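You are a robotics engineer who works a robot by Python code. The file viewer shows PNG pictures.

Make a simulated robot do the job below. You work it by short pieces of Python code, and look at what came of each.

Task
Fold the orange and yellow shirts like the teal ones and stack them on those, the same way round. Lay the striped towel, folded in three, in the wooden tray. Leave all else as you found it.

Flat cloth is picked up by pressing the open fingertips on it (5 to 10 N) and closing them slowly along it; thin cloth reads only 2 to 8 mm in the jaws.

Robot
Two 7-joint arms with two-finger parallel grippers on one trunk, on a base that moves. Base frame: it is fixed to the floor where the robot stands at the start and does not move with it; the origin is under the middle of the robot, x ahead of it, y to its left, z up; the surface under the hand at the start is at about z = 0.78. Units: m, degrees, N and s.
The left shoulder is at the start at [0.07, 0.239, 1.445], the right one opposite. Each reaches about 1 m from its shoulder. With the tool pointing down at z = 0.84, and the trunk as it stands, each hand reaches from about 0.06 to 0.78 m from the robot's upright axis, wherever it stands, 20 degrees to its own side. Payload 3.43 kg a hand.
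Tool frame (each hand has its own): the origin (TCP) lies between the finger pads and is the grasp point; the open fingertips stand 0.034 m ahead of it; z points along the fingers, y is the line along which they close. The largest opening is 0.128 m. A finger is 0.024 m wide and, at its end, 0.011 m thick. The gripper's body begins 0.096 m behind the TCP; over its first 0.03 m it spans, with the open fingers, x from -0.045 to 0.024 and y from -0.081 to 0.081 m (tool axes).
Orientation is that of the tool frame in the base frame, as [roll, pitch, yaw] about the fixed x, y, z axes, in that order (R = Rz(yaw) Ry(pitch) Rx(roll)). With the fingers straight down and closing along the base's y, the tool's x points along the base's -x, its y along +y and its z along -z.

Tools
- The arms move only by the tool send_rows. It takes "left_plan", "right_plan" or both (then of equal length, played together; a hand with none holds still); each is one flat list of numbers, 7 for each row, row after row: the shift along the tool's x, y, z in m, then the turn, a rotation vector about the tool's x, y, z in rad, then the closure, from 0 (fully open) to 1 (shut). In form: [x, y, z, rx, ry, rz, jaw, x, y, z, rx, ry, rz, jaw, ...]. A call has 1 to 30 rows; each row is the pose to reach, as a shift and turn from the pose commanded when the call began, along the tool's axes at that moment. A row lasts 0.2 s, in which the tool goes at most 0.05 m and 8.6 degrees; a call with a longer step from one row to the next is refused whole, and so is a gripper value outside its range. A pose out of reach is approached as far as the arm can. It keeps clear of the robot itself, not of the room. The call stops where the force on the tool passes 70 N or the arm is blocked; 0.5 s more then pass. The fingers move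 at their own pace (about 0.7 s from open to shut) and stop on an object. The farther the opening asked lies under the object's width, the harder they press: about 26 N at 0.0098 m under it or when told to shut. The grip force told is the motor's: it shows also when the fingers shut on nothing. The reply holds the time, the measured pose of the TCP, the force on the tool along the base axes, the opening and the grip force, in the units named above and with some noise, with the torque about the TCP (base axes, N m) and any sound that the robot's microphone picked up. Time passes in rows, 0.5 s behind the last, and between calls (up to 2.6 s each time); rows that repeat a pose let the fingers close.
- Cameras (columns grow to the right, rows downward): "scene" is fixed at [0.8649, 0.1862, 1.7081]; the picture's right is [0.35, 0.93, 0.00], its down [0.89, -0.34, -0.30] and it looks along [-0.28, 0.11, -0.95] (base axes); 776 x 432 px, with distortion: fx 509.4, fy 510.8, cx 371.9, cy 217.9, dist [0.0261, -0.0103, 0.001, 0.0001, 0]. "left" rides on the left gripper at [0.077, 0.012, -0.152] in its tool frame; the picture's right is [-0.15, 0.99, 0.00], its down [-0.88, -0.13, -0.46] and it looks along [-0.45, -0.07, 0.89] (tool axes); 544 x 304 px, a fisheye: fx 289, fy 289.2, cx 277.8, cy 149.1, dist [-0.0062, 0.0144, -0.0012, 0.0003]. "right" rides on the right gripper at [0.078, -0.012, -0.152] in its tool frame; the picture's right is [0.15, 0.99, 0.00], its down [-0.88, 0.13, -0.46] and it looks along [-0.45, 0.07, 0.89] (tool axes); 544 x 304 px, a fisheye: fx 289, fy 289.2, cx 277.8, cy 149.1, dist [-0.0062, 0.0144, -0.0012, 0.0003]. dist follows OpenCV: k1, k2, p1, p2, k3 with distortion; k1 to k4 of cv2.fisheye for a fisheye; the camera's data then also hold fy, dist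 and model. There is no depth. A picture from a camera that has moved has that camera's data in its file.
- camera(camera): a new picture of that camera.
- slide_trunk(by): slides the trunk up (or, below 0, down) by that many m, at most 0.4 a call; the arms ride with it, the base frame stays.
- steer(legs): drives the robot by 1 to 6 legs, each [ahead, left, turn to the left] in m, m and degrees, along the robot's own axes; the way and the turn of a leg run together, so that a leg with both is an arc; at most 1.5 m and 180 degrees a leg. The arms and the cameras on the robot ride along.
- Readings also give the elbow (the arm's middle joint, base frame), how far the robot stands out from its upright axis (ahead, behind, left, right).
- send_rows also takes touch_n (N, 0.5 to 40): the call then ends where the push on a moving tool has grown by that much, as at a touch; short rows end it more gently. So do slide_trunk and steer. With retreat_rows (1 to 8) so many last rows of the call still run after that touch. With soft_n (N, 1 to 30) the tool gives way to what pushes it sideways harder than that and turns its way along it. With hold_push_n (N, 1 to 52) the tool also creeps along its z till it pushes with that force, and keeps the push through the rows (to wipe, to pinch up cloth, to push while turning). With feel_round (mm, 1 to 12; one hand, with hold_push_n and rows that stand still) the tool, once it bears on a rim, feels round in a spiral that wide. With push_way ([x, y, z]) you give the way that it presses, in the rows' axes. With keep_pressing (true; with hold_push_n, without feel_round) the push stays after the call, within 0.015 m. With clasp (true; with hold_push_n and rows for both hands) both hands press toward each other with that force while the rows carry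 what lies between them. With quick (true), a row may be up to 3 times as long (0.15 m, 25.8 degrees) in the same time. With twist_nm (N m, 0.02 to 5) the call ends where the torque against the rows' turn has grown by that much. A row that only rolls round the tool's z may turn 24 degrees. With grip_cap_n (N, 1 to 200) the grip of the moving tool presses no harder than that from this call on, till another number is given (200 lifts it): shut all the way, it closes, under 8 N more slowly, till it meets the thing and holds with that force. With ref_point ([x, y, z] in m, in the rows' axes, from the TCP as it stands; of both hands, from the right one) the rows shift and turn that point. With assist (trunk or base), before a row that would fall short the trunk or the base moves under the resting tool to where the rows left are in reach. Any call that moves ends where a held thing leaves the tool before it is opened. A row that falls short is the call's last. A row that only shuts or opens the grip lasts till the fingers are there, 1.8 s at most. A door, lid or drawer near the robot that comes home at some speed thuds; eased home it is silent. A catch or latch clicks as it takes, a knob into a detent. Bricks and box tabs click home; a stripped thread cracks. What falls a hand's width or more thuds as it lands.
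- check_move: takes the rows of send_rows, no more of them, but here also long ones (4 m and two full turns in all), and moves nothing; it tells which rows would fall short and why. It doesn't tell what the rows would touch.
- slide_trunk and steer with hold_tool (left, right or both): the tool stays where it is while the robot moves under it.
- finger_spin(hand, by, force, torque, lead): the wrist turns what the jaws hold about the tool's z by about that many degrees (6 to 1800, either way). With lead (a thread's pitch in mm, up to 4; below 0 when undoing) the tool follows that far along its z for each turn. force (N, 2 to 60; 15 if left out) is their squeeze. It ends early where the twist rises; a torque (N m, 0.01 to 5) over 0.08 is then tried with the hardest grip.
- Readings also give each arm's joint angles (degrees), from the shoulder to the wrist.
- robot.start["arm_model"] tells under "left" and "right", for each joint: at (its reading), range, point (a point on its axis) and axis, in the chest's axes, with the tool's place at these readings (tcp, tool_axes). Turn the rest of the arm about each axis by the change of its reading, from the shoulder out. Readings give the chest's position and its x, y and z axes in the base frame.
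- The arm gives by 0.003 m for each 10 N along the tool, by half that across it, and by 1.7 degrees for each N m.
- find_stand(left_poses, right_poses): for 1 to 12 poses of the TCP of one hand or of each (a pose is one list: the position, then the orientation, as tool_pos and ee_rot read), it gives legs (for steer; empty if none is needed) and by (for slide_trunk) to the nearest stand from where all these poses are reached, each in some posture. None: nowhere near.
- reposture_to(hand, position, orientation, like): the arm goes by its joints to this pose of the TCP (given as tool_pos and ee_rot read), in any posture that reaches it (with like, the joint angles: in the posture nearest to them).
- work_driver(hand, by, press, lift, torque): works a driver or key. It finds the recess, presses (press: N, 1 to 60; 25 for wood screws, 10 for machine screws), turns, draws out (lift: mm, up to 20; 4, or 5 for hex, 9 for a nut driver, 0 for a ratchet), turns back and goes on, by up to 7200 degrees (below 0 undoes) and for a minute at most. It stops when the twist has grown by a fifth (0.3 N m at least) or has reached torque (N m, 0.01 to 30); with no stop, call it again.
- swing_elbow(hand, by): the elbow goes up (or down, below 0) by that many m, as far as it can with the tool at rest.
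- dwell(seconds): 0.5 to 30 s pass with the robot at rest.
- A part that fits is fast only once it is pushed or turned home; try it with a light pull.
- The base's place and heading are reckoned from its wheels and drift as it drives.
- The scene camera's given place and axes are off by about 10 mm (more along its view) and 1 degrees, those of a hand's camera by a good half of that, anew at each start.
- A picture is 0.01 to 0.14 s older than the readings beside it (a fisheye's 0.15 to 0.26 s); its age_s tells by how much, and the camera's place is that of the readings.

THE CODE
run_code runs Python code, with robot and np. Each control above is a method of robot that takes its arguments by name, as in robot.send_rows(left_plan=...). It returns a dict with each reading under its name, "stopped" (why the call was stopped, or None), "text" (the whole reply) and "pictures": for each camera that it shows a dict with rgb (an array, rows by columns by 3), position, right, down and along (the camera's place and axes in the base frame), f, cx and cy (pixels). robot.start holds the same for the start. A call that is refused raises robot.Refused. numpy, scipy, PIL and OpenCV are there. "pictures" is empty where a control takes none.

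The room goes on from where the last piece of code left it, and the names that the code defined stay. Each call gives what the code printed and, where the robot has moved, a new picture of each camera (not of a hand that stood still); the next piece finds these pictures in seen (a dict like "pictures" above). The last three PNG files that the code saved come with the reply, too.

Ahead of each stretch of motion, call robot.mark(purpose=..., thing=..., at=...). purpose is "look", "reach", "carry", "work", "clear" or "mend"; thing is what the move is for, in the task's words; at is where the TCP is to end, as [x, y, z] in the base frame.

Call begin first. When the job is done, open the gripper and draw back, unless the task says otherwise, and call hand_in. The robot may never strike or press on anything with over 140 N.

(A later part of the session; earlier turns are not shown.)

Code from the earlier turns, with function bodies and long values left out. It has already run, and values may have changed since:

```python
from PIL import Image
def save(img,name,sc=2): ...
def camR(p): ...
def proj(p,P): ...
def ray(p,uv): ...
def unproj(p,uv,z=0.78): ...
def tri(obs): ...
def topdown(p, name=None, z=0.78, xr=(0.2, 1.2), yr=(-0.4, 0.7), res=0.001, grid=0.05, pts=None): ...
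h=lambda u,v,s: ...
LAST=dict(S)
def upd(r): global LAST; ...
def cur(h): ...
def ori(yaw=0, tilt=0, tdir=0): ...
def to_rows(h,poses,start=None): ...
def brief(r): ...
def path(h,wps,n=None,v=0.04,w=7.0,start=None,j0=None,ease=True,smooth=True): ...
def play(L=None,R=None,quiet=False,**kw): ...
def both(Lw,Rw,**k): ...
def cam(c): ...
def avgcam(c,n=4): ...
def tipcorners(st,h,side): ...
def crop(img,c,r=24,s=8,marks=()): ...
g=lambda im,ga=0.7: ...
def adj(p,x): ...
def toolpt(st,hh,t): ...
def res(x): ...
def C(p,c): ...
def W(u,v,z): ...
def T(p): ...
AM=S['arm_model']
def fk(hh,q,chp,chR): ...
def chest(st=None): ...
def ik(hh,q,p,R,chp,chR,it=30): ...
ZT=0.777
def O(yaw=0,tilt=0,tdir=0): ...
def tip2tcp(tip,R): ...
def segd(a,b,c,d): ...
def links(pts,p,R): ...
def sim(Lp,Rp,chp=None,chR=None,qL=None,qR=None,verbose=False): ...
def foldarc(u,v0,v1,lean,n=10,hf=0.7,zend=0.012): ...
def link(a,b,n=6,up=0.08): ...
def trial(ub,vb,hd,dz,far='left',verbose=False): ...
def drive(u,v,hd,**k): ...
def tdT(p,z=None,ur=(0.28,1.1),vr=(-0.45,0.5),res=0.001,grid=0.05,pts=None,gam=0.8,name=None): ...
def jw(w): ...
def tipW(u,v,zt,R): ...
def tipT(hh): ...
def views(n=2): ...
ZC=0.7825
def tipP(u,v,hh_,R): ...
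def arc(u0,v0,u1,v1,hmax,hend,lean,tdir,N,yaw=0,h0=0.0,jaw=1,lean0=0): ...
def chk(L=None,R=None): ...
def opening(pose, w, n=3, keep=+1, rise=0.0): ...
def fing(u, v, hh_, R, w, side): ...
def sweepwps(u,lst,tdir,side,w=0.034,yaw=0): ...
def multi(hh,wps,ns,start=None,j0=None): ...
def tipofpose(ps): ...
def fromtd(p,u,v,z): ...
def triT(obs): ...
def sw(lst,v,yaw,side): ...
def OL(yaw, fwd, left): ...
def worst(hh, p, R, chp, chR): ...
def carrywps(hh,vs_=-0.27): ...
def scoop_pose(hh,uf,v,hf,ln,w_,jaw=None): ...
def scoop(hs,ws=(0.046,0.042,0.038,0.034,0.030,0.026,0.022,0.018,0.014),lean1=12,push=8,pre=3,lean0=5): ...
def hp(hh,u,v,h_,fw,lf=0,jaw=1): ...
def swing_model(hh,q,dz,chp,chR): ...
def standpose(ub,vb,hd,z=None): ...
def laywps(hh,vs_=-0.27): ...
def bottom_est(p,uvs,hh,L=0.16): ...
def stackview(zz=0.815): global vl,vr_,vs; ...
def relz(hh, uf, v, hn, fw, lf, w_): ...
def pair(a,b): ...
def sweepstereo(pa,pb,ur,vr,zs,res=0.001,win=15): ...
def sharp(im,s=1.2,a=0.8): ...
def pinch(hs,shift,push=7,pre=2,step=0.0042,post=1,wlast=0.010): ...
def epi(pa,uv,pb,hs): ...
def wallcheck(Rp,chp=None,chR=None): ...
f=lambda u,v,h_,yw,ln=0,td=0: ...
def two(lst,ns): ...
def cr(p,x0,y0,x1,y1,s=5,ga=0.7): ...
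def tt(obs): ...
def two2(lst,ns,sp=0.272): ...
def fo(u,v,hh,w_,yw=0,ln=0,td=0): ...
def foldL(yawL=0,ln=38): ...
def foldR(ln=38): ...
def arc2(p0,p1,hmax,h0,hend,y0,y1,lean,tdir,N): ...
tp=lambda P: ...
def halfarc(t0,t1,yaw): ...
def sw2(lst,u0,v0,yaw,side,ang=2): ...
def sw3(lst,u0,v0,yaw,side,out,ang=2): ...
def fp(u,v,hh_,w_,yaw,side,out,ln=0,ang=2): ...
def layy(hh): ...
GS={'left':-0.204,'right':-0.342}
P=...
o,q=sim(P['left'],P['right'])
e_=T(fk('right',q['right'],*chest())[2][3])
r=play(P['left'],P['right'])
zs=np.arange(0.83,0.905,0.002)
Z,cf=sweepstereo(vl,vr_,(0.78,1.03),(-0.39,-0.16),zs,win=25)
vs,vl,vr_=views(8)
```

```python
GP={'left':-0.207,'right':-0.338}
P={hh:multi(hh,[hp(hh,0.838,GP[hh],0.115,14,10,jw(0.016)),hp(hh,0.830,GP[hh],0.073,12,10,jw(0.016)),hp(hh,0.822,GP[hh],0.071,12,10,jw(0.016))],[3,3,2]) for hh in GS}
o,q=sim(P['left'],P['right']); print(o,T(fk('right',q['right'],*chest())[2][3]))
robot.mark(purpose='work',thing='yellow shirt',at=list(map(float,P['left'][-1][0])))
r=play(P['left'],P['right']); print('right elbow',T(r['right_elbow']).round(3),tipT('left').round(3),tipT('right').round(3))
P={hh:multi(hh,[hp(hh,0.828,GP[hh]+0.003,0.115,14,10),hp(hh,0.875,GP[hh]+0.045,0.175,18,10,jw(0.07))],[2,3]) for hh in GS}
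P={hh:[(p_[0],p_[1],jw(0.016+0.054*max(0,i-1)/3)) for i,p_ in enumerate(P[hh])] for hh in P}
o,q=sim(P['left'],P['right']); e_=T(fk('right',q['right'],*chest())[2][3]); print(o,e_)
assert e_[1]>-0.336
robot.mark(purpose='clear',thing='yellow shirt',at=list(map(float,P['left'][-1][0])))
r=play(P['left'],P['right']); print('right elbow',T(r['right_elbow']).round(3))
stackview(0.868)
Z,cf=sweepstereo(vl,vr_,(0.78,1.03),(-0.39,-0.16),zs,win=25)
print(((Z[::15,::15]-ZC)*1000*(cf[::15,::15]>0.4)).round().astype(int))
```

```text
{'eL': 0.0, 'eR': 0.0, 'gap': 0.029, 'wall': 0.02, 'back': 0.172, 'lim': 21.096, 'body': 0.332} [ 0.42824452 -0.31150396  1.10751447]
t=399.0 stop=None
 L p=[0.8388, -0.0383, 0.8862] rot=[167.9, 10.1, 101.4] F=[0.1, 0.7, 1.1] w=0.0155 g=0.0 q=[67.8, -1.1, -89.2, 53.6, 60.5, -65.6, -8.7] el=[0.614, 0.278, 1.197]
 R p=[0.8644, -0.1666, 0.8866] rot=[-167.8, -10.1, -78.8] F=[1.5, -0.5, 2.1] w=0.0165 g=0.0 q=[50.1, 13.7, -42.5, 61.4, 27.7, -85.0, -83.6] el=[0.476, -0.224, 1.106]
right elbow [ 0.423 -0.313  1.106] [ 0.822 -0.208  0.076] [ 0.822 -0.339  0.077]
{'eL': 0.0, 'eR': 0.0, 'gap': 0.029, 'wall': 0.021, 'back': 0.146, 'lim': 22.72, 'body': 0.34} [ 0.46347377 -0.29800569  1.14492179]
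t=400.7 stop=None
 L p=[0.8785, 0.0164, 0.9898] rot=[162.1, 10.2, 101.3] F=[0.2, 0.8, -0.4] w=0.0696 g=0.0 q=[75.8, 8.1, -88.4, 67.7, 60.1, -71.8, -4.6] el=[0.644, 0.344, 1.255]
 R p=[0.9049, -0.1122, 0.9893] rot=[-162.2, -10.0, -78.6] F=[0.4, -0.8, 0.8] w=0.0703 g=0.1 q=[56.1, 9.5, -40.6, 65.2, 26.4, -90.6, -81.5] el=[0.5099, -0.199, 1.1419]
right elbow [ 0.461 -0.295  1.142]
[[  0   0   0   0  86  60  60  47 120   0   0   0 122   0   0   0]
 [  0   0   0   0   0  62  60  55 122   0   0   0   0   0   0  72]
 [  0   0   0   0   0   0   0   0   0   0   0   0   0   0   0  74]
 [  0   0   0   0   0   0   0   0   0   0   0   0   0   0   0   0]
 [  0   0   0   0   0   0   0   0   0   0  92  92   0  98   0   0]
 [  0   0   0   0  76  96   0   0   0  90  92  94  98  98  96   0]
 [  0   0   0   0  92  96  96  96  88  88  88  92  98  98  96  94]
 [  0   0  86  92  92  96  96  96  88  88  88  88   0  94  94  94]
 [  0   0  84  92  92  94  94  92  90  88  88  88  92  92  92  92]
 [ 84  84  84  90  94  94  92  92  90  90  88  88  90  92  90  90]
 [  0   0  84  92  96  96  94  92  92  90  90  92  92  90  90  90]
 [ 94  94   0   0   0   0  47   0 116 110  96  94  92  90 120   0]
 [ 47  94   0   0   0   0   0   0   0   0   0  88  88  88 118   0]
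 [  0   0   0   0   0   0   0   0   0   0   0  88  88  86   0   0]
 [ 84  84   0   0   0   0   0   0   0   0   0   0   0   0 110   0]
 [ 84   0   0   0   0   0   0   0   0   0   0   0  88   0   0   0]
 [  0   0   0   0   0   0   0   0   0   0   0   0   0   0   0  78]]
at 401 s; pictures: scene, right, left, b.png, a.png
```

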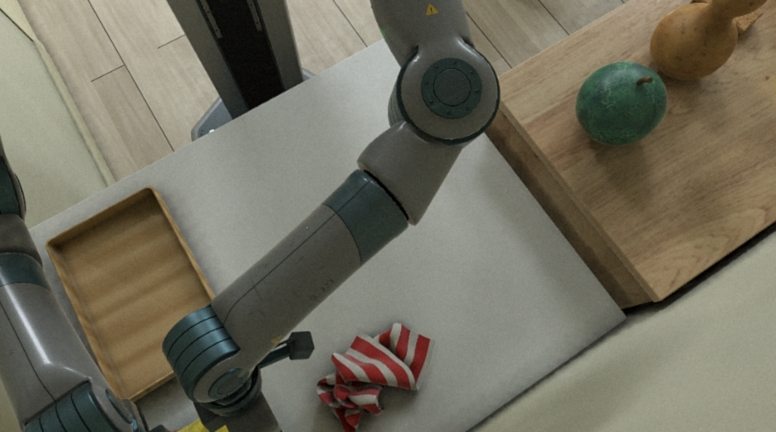

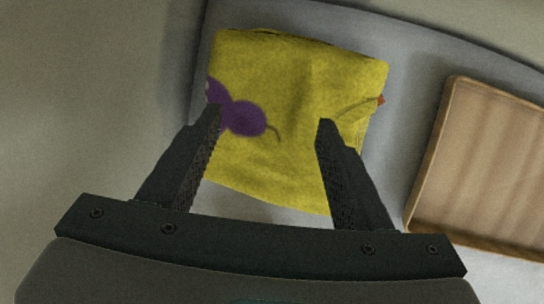

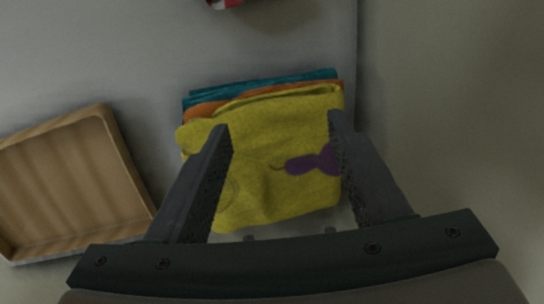

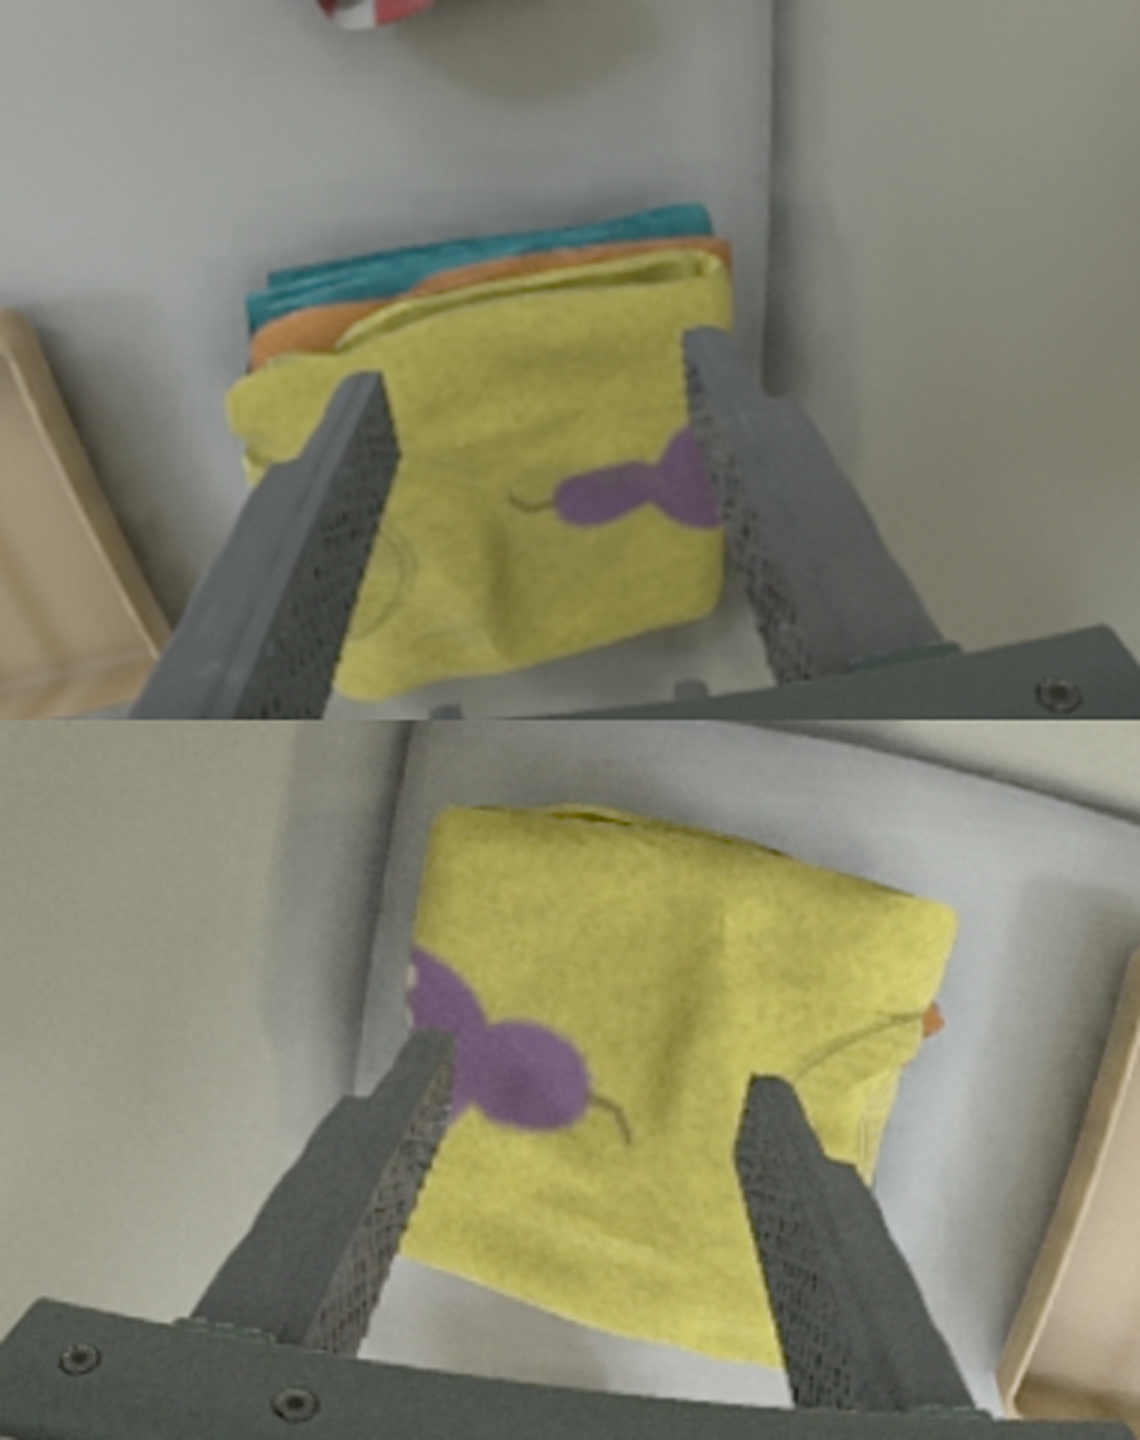

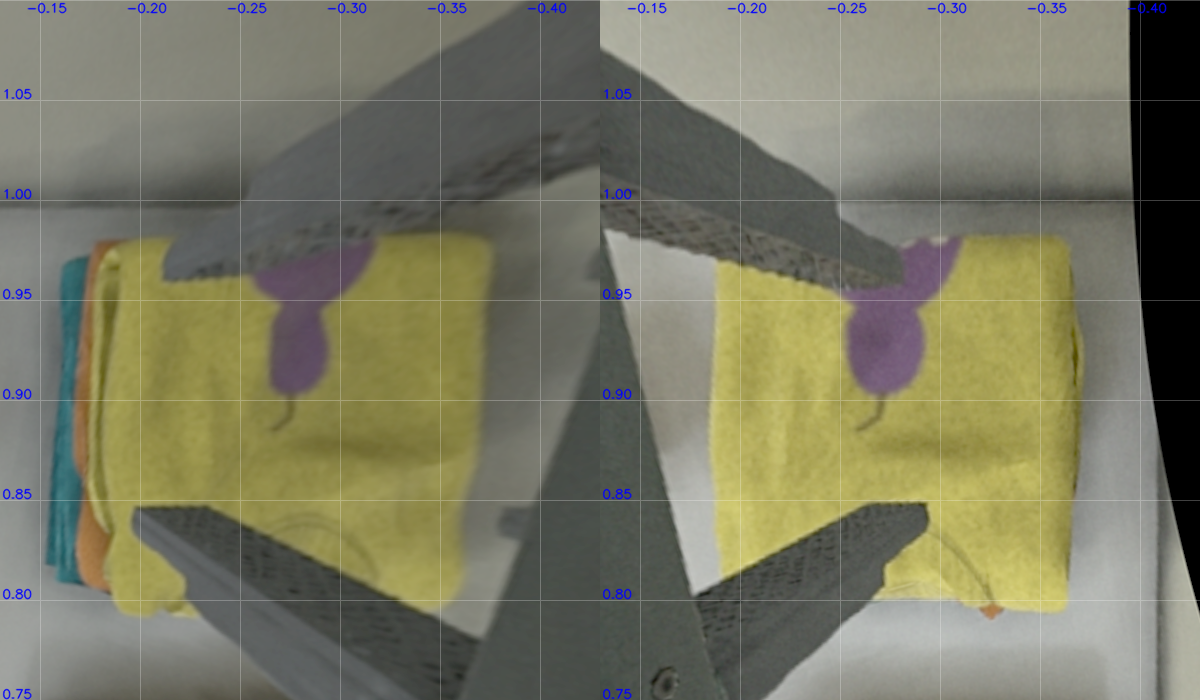

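```python
chp,chR=standpose(0.14,0.13,0)
for hh in('left','right'):
    st_=fk(hh,LAST[hh+'_joint angles'],chp,chR); print(hh,T(st_[2][3]).round(3),T(st_[0]).round(3))
robot.mark(purpose='reach',thing='striped towel',at=list(map(float,W(0.90,0.12,ZC+0.2))))
r=drive(0.14,0.13,0); print('right elbow',T(r['right_elbow']).round(3),tipT('left').round(3),tipT('right').round(3))
vs,vl,vr_=views(5)
kw=dict(ur=(0.78,1.02),vr=(-0.12,0.18),res=0.0004,grid=0.02,z=0.79)
a=tdT(vl,gam=0.55,**kw);b=tdT(vr_,gam=0.6,**kw);c=tdT(vs,gam=0.6,**kw)
Image.fromarray(np.hstack([a,b])).save('a.png'); Image.fromarray(c).save('c.png')
save(g(np.vstack([vl['rgb'],vr_['rgb']]),0.55),'l.png',2)
```

```text
left [0.621 0.395 1.257] [0.899 0.11  0.996]
right [ 0.573 -0.161  1.143] [ 0.945 -0.013  0.996]
t=402.4 stop=None
 L p=[0.8701, 0.2831, 0.9891] rot=[162.2, 10.2, 121.4] F=[-0.1, 1.4, 0.4] w=0.0696 g=0.0 q=[75.8, 8.1, -88.4, 67.6, 60.2, -71.8, -4.6] el=[0.537, 0.5099, 1.255]
 R p=[0.9385, 0.1708, 0.9886] rot=[-162.2, -9.9, -58.6] F=[0.8, -0.1, 0.5] w=0.0703 g=0.0 q=[56.0, 9.5, -40.6, 65.3, 26.3, -90.7, -81.5] el=[0.597, -0.046, 1.142]
base [0.1442 0.1281 0.    ] -0.10000000000000142 [0.87, 0.3, 0.34, 0.38]
right elbow [ 0.576 -0.162  1.142] [0.92  0.105 0.18 ] [ 0.965 -0.018  0.18 ]
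at 402 s; pictures: scene, right, left, a.png, c.png, l.png
```

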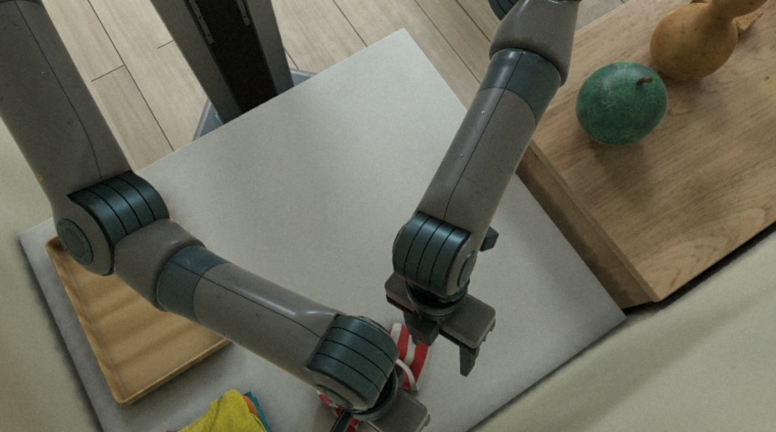

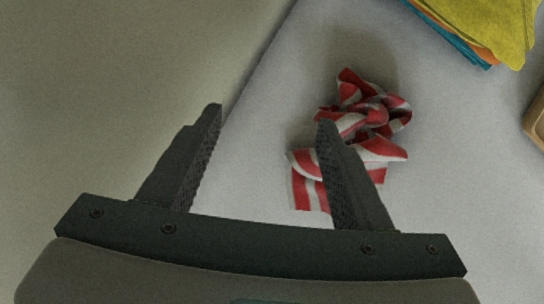

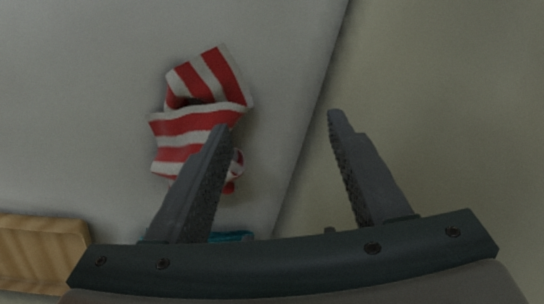

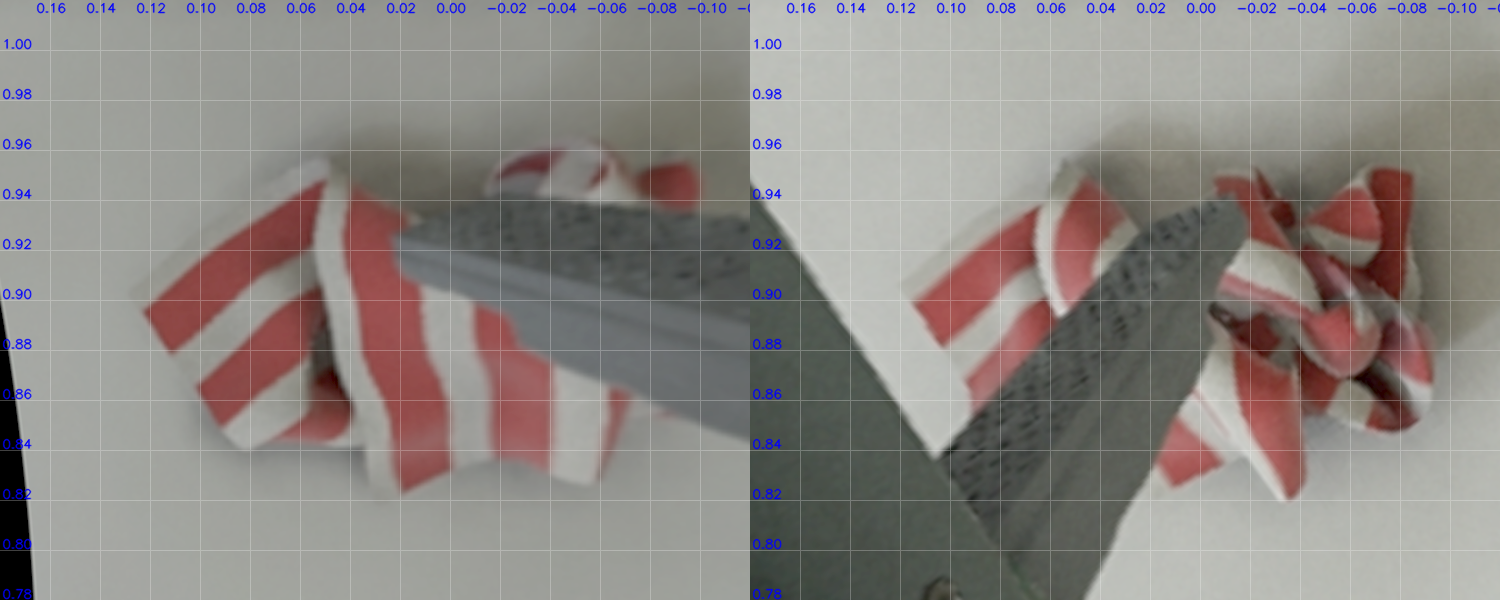

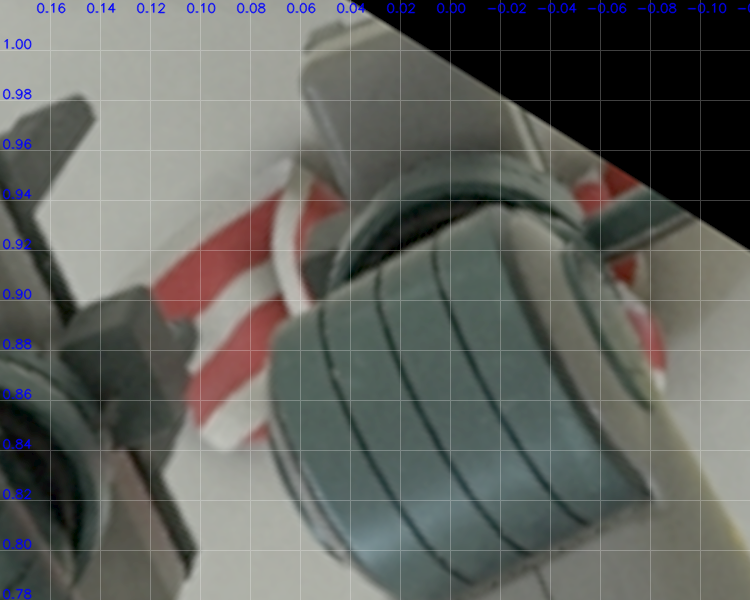

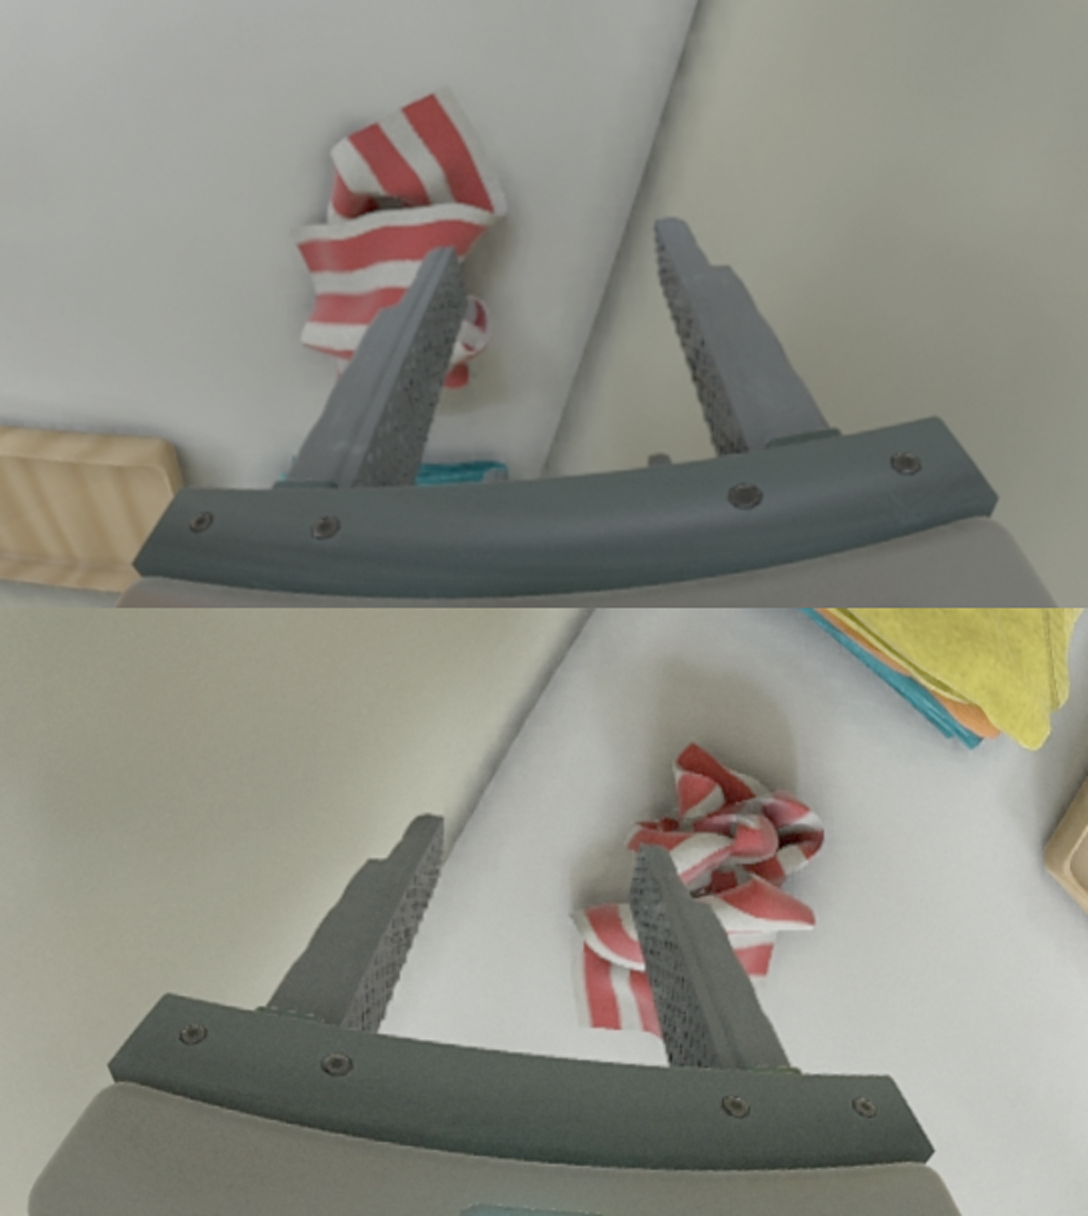

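```python
vs,vl,vr_=views(4)
save(g(vs['rgb'],0.8),'s.png',2)
save(g(vl['rgb'],0.8),'l.png',2)
save(g(vr_['rgb'],0.8),'r.png',2)
print(tipT('left'),tipT('right'))
```

```text
[0.92043586 0.10530764 0.18023923] [ 0.96544779 -0.01806137  0.17970965]
at 402 s; pictures: s.png, l.png, r.png
```

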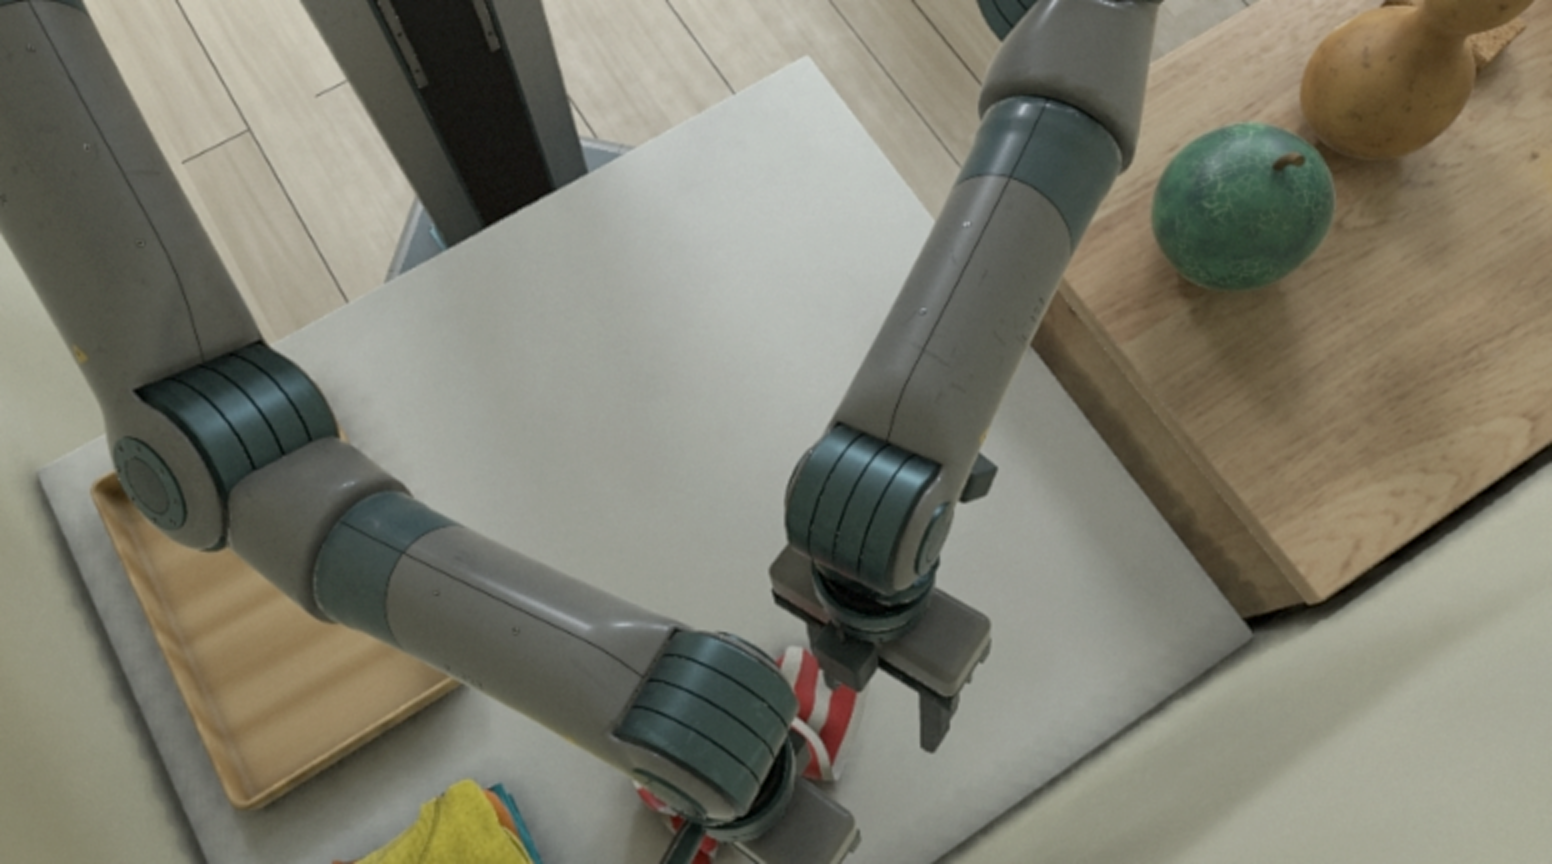

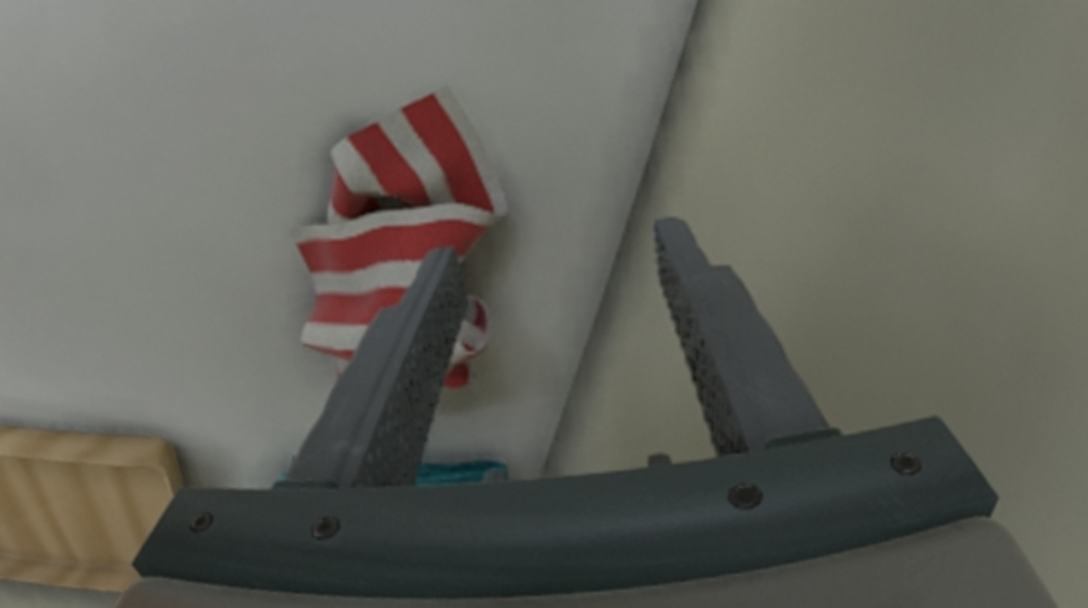

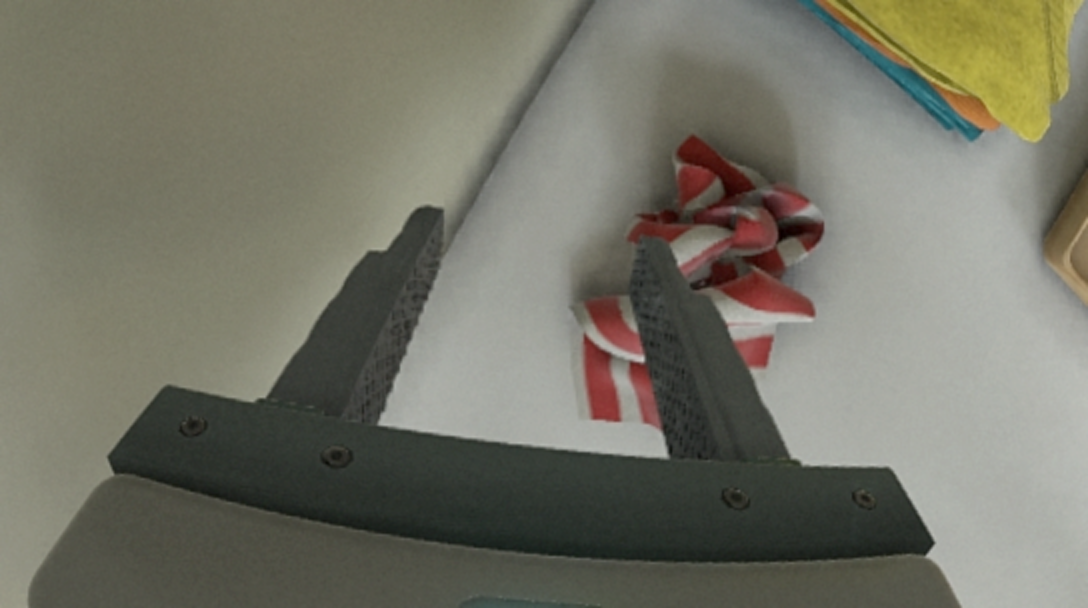

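```python
save(g(vl['rgb'][30:210,120:290],0.8),'l.png',6)
save(g(vr_['rgb'][55:225,270:430],0.8),'r.png',6)
print(list(robot.start['pictures'].keys()))
save(g(robot.start['pictures']['scene']['rgb'][290:432,290:460],0.8),'s0.png',6)
```

```text
['scene', 'right', 'left']
at 402 s; pictures: l.png, r.png, s0.png
```

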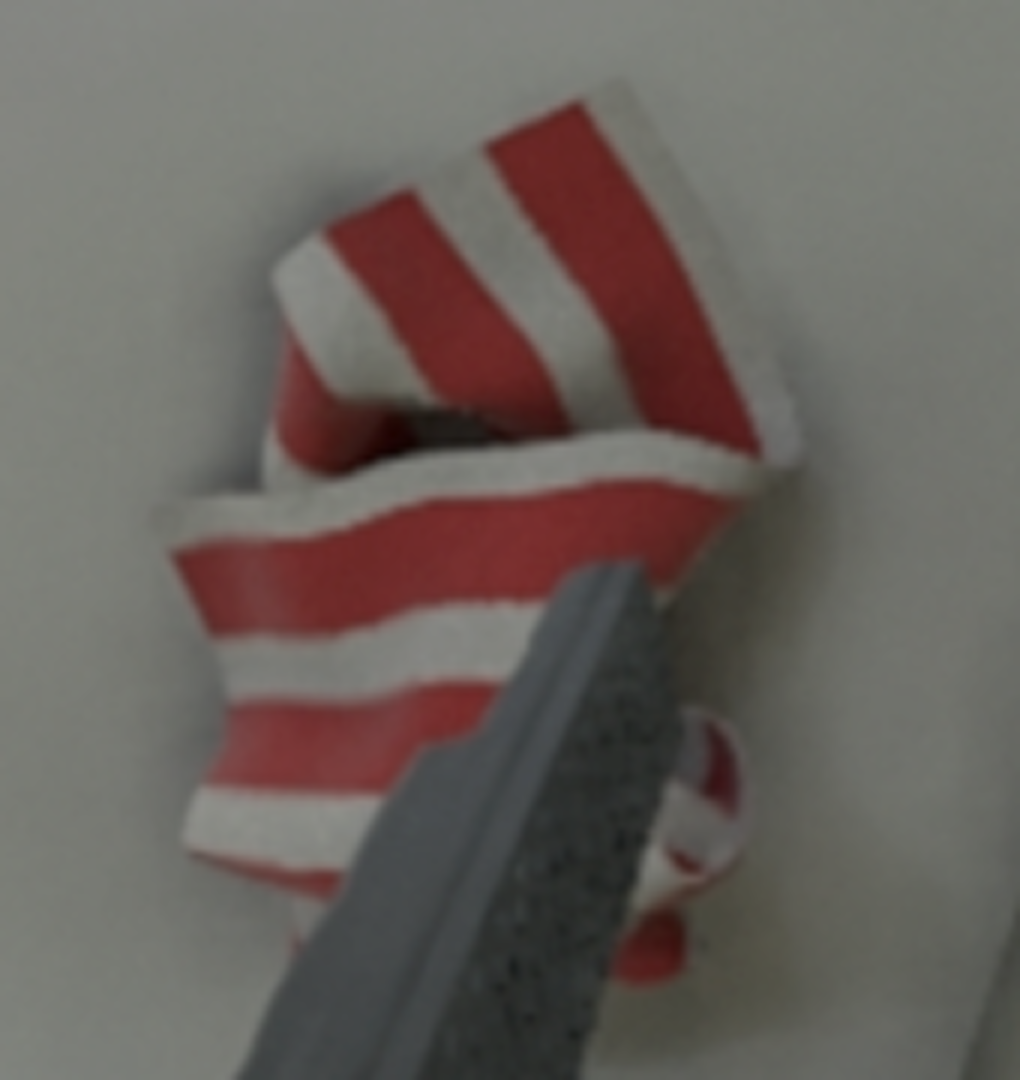

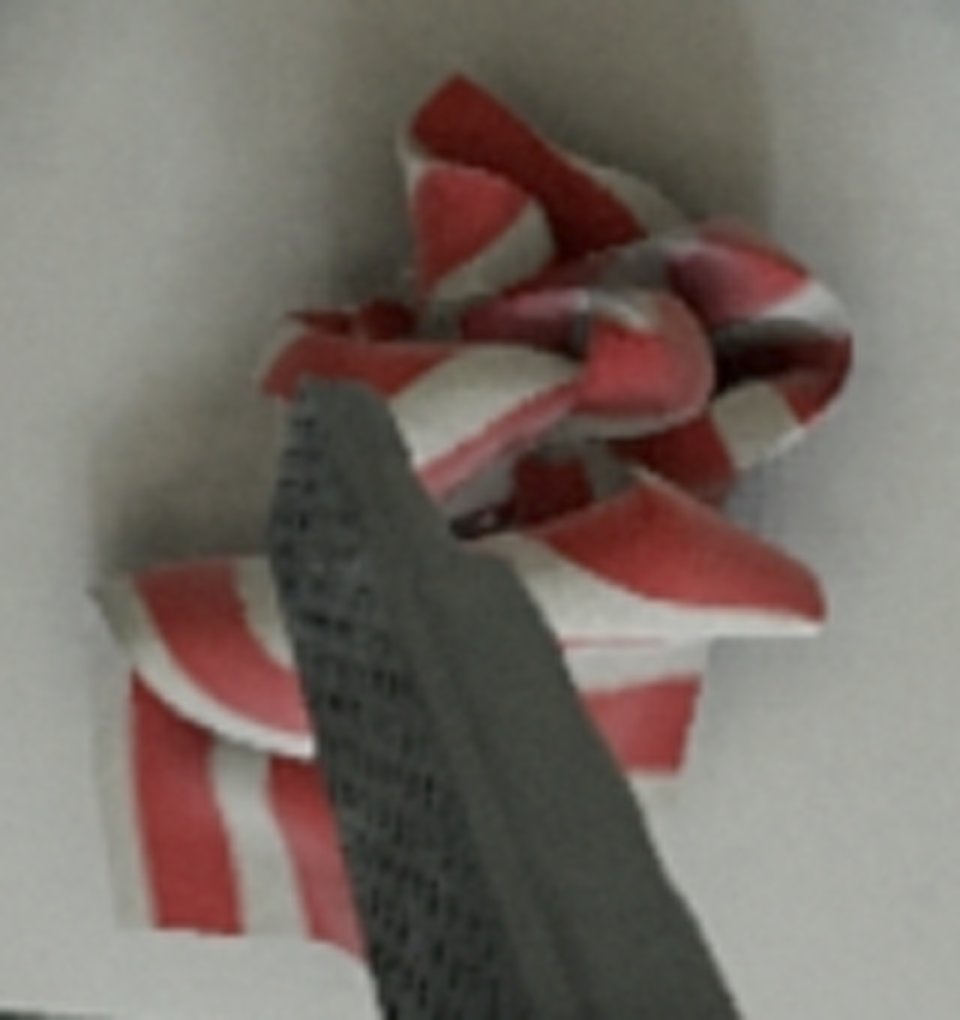

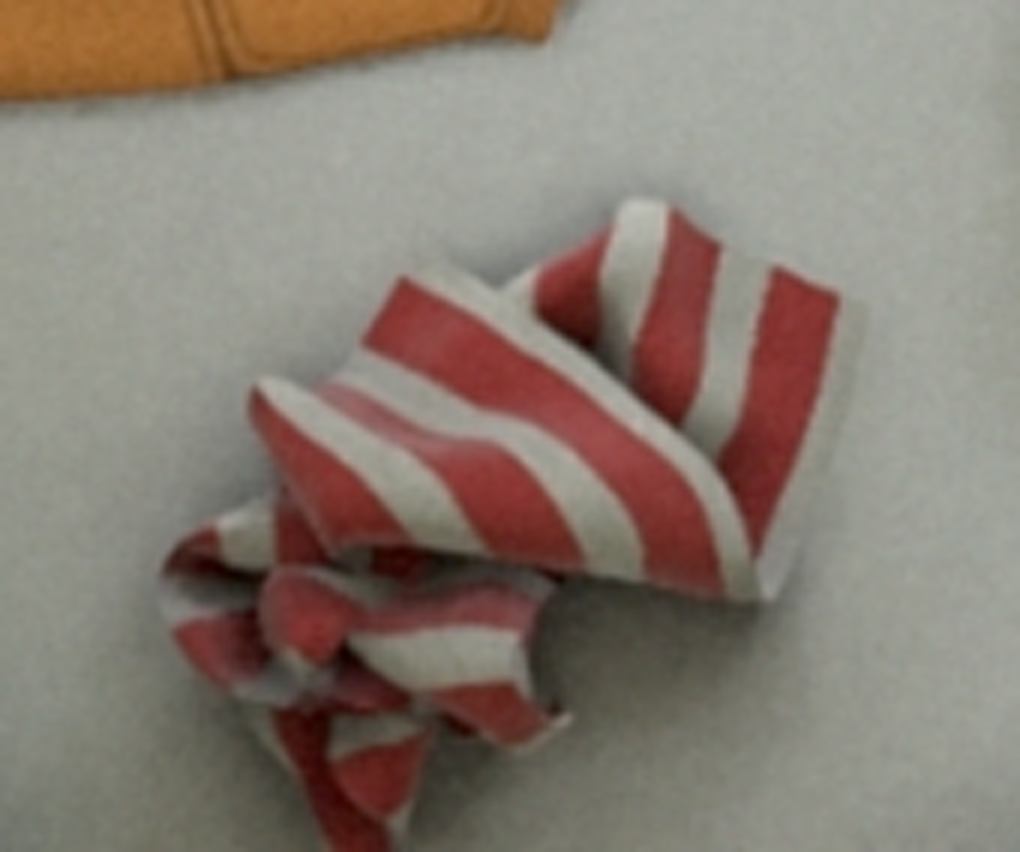

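```python
s0=C(robot.start['pictures']['scene'],'scene')
def L6(x,y): return (120+x/6-0.42,30+y/6-0.42)
def R6(x,y): return (270+x/6-0.42,55+y/6-0.42)
def S6(x,y): return (290+x/6-0.42,290+y/6-0.42)
pts={'A':((625,76),(118,925),(868,305)),'Ared':((581,100),(153,926),(838,295)),'Ared2':((484,150),(243,932),(775,265)),
'B':((150,510),(672,806),(430,255)),'Bred':((171,551),(680,772),(403,275)),'Bred2':((213,637),(700,675),(362,347)),'Bw3':((183,850),(825,625),(255,385)),
'fold':((800,460),(90,590),(768,598))}
for k,(a,b,c) in pts.items():
    print(k,triT([(vl,L6(*a)),(vr_,R6(*b))]),triT([(vl,L6(*a)),(vr_,R6(*b)),(s0,S6(*c))]), T(unproj(vl,L6(*a),ZT+0.002)).round(4),T(unproj(vr_,R6(*b),ZT+0.002)).round(4),T(unproj(s0,S6(*c),ZT+0.002)).round(4))
a=tdT(vl,ZT+0.002,(0.78,1.0),(-0.04,0.17),0.0004,0.02); b=tdT(s0,ZT+0.002,(0.78,1.0),(-0.04,0.17),0.0004,0.02); c=tdT(vr_,ZT+0.002,(0.78,1.0),(-0.04,0.17),0.0004,0.02)
Image.fromarray(np.hstack([a,b,c])).save('td.png')
```

```text
A (array([ 0.9056,  0.1267, -0.0043]), [array([-0.2,  0.1]), array([-0.2, -0. ])]) (array([ 0.9048,  0.1302, -0.0041]), [array([-0.3, -2.8]), array([-1.,  2.]), array([-2.4,  2.6])]) [[0.9057 0.1269 0.779 ]] [[0.9054 0.1262 0.779 ]] [[0.9035 0.1363 0.779 ]]
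Ared (array([ 0.8981,  0.1209, -0.0037]), [array([ 0.2, -0. ]), array([0.2, 0.1])]) (array([ 0.8974,  0.1243, -0.0035]), [array([ 0.2, -2.7]), array([-0.7,  2. ]), array([-2.4,  2.4])]) [[0.8978 0.1208 0.779 ]] [[0.8984 0.1208 0.779 ]] [[0.8963 0.1303 0.779 ]]
Ared2 (array([ 0.88  ,  0.1082, -0.0035]), [array([-0.,  0.]), array([0., 0.])]) (array([ 0.8795,  0.1121, -0.0029]), [array([ 0.2, -3. ]), array([-1.3,  2.2]), array([-3. ,  2.4])]) [[0.88   0.1082 0.779 ]] [[0.8799 0.1082 0.779 ]] [[0.879  0.1191 0.779 ]]
B (array([ 0.817 ,  0.0219, -0.007 ]), [array([-0.1,  0.1]), array([-0.1, -0.1])]) (array([ 0.8189,  0.0259, -0.0034]), [array([ 1.1, -1.5]), array([-2.8,  2.4]), array([-3.8,  0.7])]) [[0.8175 0.0237 0.779 ]] [[0.8179 0.0209 0.779 ]] [[0.8215 0.0324 0.779 ]]
Bred (array([ 0.8219,  0.0136, -0.004 ]), [array([-0.4,  0.1]), array([-0.3, -0.1])]) (array([ 0.8222,  0.017 , -0.0016]), [array([-0.2, -1.3]), array([-1.9,  2.3]), array([-2.6,  1.7])]) [[0.8224 0.014  0.779 ]] [[0.8215 0.0133 0.779 ]] [[0.8222 0.0225 0.779 ]]
Bred2 (array([ 0.8323, -0.0074, -0.0038]), [array([-0.2,  0.1]), array([-0.2, -0.1])]) (array([ 0.8329, -0.004 , -0.001 ]), [array([ 0.2, -1.1]), array([-2. ,  2.2]), array([-2.7,  1.3])]) [[ 0.8326 -0.0071  0.779 ]] [[ 0.832  -0.0075  0.779 ]] [[0.8335 0.0012 0.779 ]]
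Bw3 (array([ 0.8274, -0.038 ,  0.0344]), [array([-0.1,  0. ]), array([-0.1, -0. ])]) (array([ 0.8281, -0.0345,  0.0371]), [array([ 0.4, -0.9]), array([-1.9,  2.6]), array([-2.6,  1.3])]) [[ 0.8261 -0.0666  0.779 ]] [[ 0.8158 -0.0334  0.779 ]] [[ 0.8259 -0.0314  0.779 ]]
fold (array([0.9555, 0.0525, 0.0123]), [array([0., 0.]), array([0., 0.])]) (array([0.9551, 0.0567, 0.014 ]), [array([ 0.7, -2.4]), array([-1.7,  3. ]), array([-3.6,  2.3])]) [[0.961  0.0457 0.779 ]] [[0.9566 0.0583 0.779 ]] [[0.9565 0.0651 0.779 ]]
at 402 s; pictures: td.png
```

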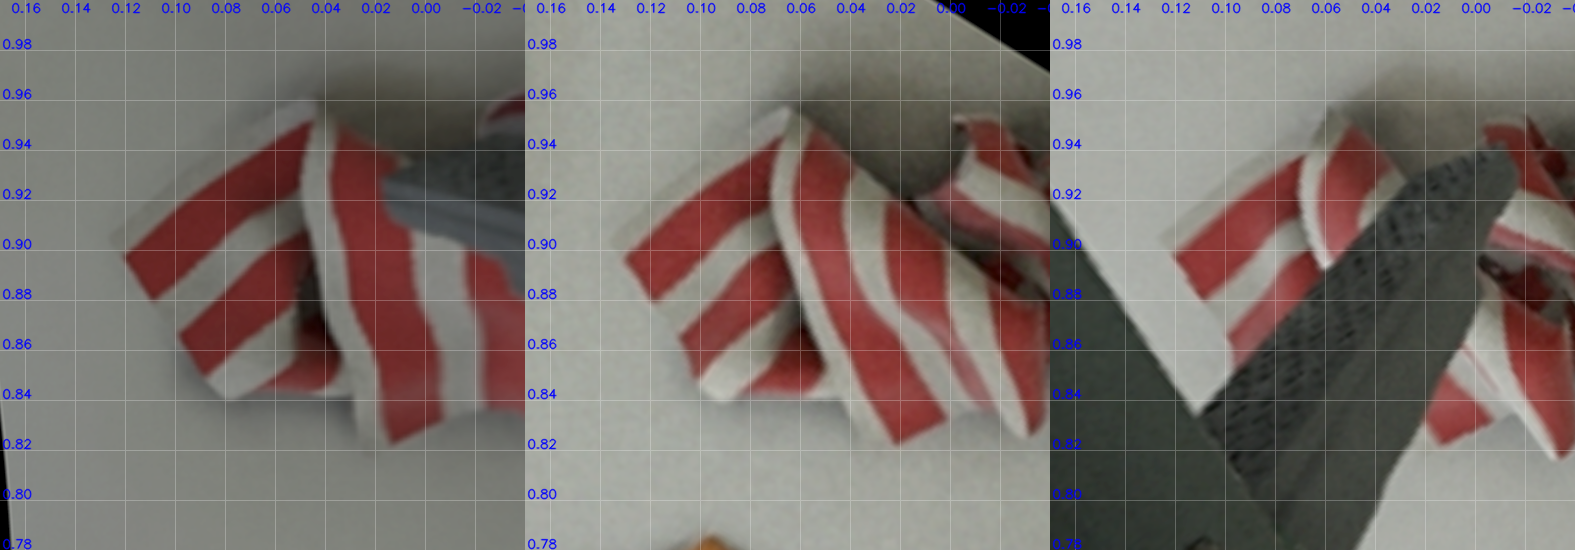

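```python
print(np.round(LAST['left_joint angles']),np.round(LAST['right_joint angles'])); print(AM['left']['range'],AM['right']['range'])
dv=lambda a:np.array([np.cos(np.radians(a)),np.sin(np.radians(a))])
cA=np.array([0.9055,0.1265]); eA=dv(-53); nA=dv(-143)
cB=np.array([0.8175,0.0225]); eB=dv(25); nB=dv(-65)
def rimpose(c,e,n,s,d,hh,w_,yaw,lean):
    # fingers close along e; wrist leans toward n by lean (neg: away); low/inner corner of the fingertips at depth d into the cloth
    ang=np.degrees(np.arctan2(-n[1],-n[0])); R=O(yaw,lean,ang)
    q=c+e*s+n*(d-0.012*np.cos(np.radians(lean)))
    return (tipP(q[0],q[1],hh+0.012*abs(np.sin(np.radians(lean))),R),R,jw(w_))
for yl in (-143,37):
  for yr in (116,-64):
    for ll,lr in ((0,15),(10,20),(10,30)):
        PL=rimpose(cA,eA,nA,0.02,0.01,0.0,0.03,yl,ll); PR=rimpose(cB,eB,nB,0.018,0.01,0.0,0.03,yr,lr)
        Lp=path('left',[PL],n=25); Rp=path('right',[PR],n=25)
        o,q=sim(Lp,Rp); o2,_=sim([PL],[PR],qL=q['left'],qR=q['right'])
        print(yl,yr,ll,lr,o2,np.round(q['left']),np.round(q['right']))
```

```text
[ 76.   8. -88.  68.  60. -72.  -5.] [ 56.  10. -41.  65.  26. -91. -82.]
[[-66.0, 170.0], [-23.0, 147.0], [-147.0, 147.0], [2.0, 144.0], [-164.0, 164.0], [-115.0, 115.0], [-172.0, 172.0]] [[-66.0, 170.0], [-23.0, 147.0], [-147.0, 147.0], [2.0, 144.0], [-164.0, 164.0], [-115.0, 115.0], [-172.0, 172.0]]
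-143 116 0 15 {'eL': 0.036, 'eR': 0.0, 'gap': -0.01, 'wall': 0.233, 'back': 0.052, 'lim': 5.256, 'body': 0.277} [  66.  -15.  -89.    7.   79.  -64. -119.] [ 47.   5. -35.  48.  43. -89. -95.]
-143 116 10 20 {'eL': 0.018, 'eR': 0.0, 'gap': -0.031, 'wall': 0.232, 'back': 0.079, 'lim': 6.514, 'body': 0.268} [  65.  -17.  -95.   10.   73.  -61. -110.] [  48.    5.  -33.   43.   47.  -89. -100.]
-143 116 10 30 {'eL': 0.018, 'eR': 0.0, 'gap': -0.014, 'wall': 0.24, 'back': 0.079, 'lim': 6.514, 'body': 0.268} [  65.  -17.  -95.   10.   73.  -61. -110.] [  53.    4.  -28.   28.   54.  -87. -111.]
-143 -64 0 15 {'eL': 0.036, 'eR': 0.0, 'gap': -0.004, 'wall': 0.256, 'back': 0.052, 'lim': 5.256, 'body': 0.252} [  66.  -15.  -89.    7.   79.  -64. -119.] [ 43.  -8.   2.  48.   7. -97.  69.]
-143 -64 10 20 {'eL': 0.018, 'eR': 0.0, 'gap': -0.019, 'wall': 0.256, 'back': 0.079, 'lim': 6.514, 'body': 0.268} [  65.  -17.  -95.   10.   73.  -61. -110.] [ 45.  -6.   1.  43.  14. -96.  68.]
-143 -64 10 30 {'eL': 0.018, 'eR': 0.0, 'gap': 0.001, 'wall': 0.234, 'back': 0.079, 'lim': 1.015, 'body': 0.268} [  65.  -17.  -95.   10.   73.  -61. -110.] [  74.    5. -146.   28.   -8.   62. -121.]
37 116 0 15 {'eL': 0.036, 'eR': 0.0, 'gap': 0.0, 'wall': 0.233, 'back': 0.066, 'lim': 5.473, 'body': 0.279} [ 65. -15. -76.   7.  66. -65.  61.] [ 47.   5. -35.  48.  43. -89. -95.]
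37 116 10 20 {'eL': 0.017, 'eR': 0.0, 'gap': -0.012, 'wall': 0.232, 'back': 0.087, 'lim': 2.935, 'body': 0.262} [ 64. -16. -77.  11.  55. -63.  70.] [  48.    5.  -33.   43.   47.  -89. -100.]
37 116 10 30 {'eL': 0.017, 'eR': 0.0, 'gap': 0.002, 'wall': 0.24, 'back': 0.087, 'lim': 2.935, 'body': 0.262} [ 64. -16. -77.  11.  55. -63.  70.] [  53.    4.  -28.   28.   54.  -87. -111.]
37 -64 0 15 {'eL': 0.036, 'eR': 0.0, 'gap': -0.013, 'wall': 0.256, 'back': 0.066, 'lim': 5.473, 'body': 0.252} [ 65. -15. -76.   7.  66. -65.  61.] [ 43.  -8.   2.  48.   7. -97.  69.]
37 -64 10 20 {'eL': 0.017, 'eR': 0.0, 'gap': -0.018, 'wall': 0.256, 'back': 0.087, 'lim': 2.935, 'body': 0.262} [ 64. -16. -77.  11.  55. -63.  70.] [ 45.  -6.   1.  43.  14. -96.  68.]
37 -64 10 30 {'eL': 0.017, 'eR': 0.0, 'gap': 0.003, 'wall': 0.234, 'back': 0.087, 'lim': 1.015, 'body': 0.262} [ 64. -16. -77.  11.  55. -63.  70.] [  74.    5. -146.   28.   -8.   62. -121.]
at 402 s; pictures: none, as the robot has not moved
```

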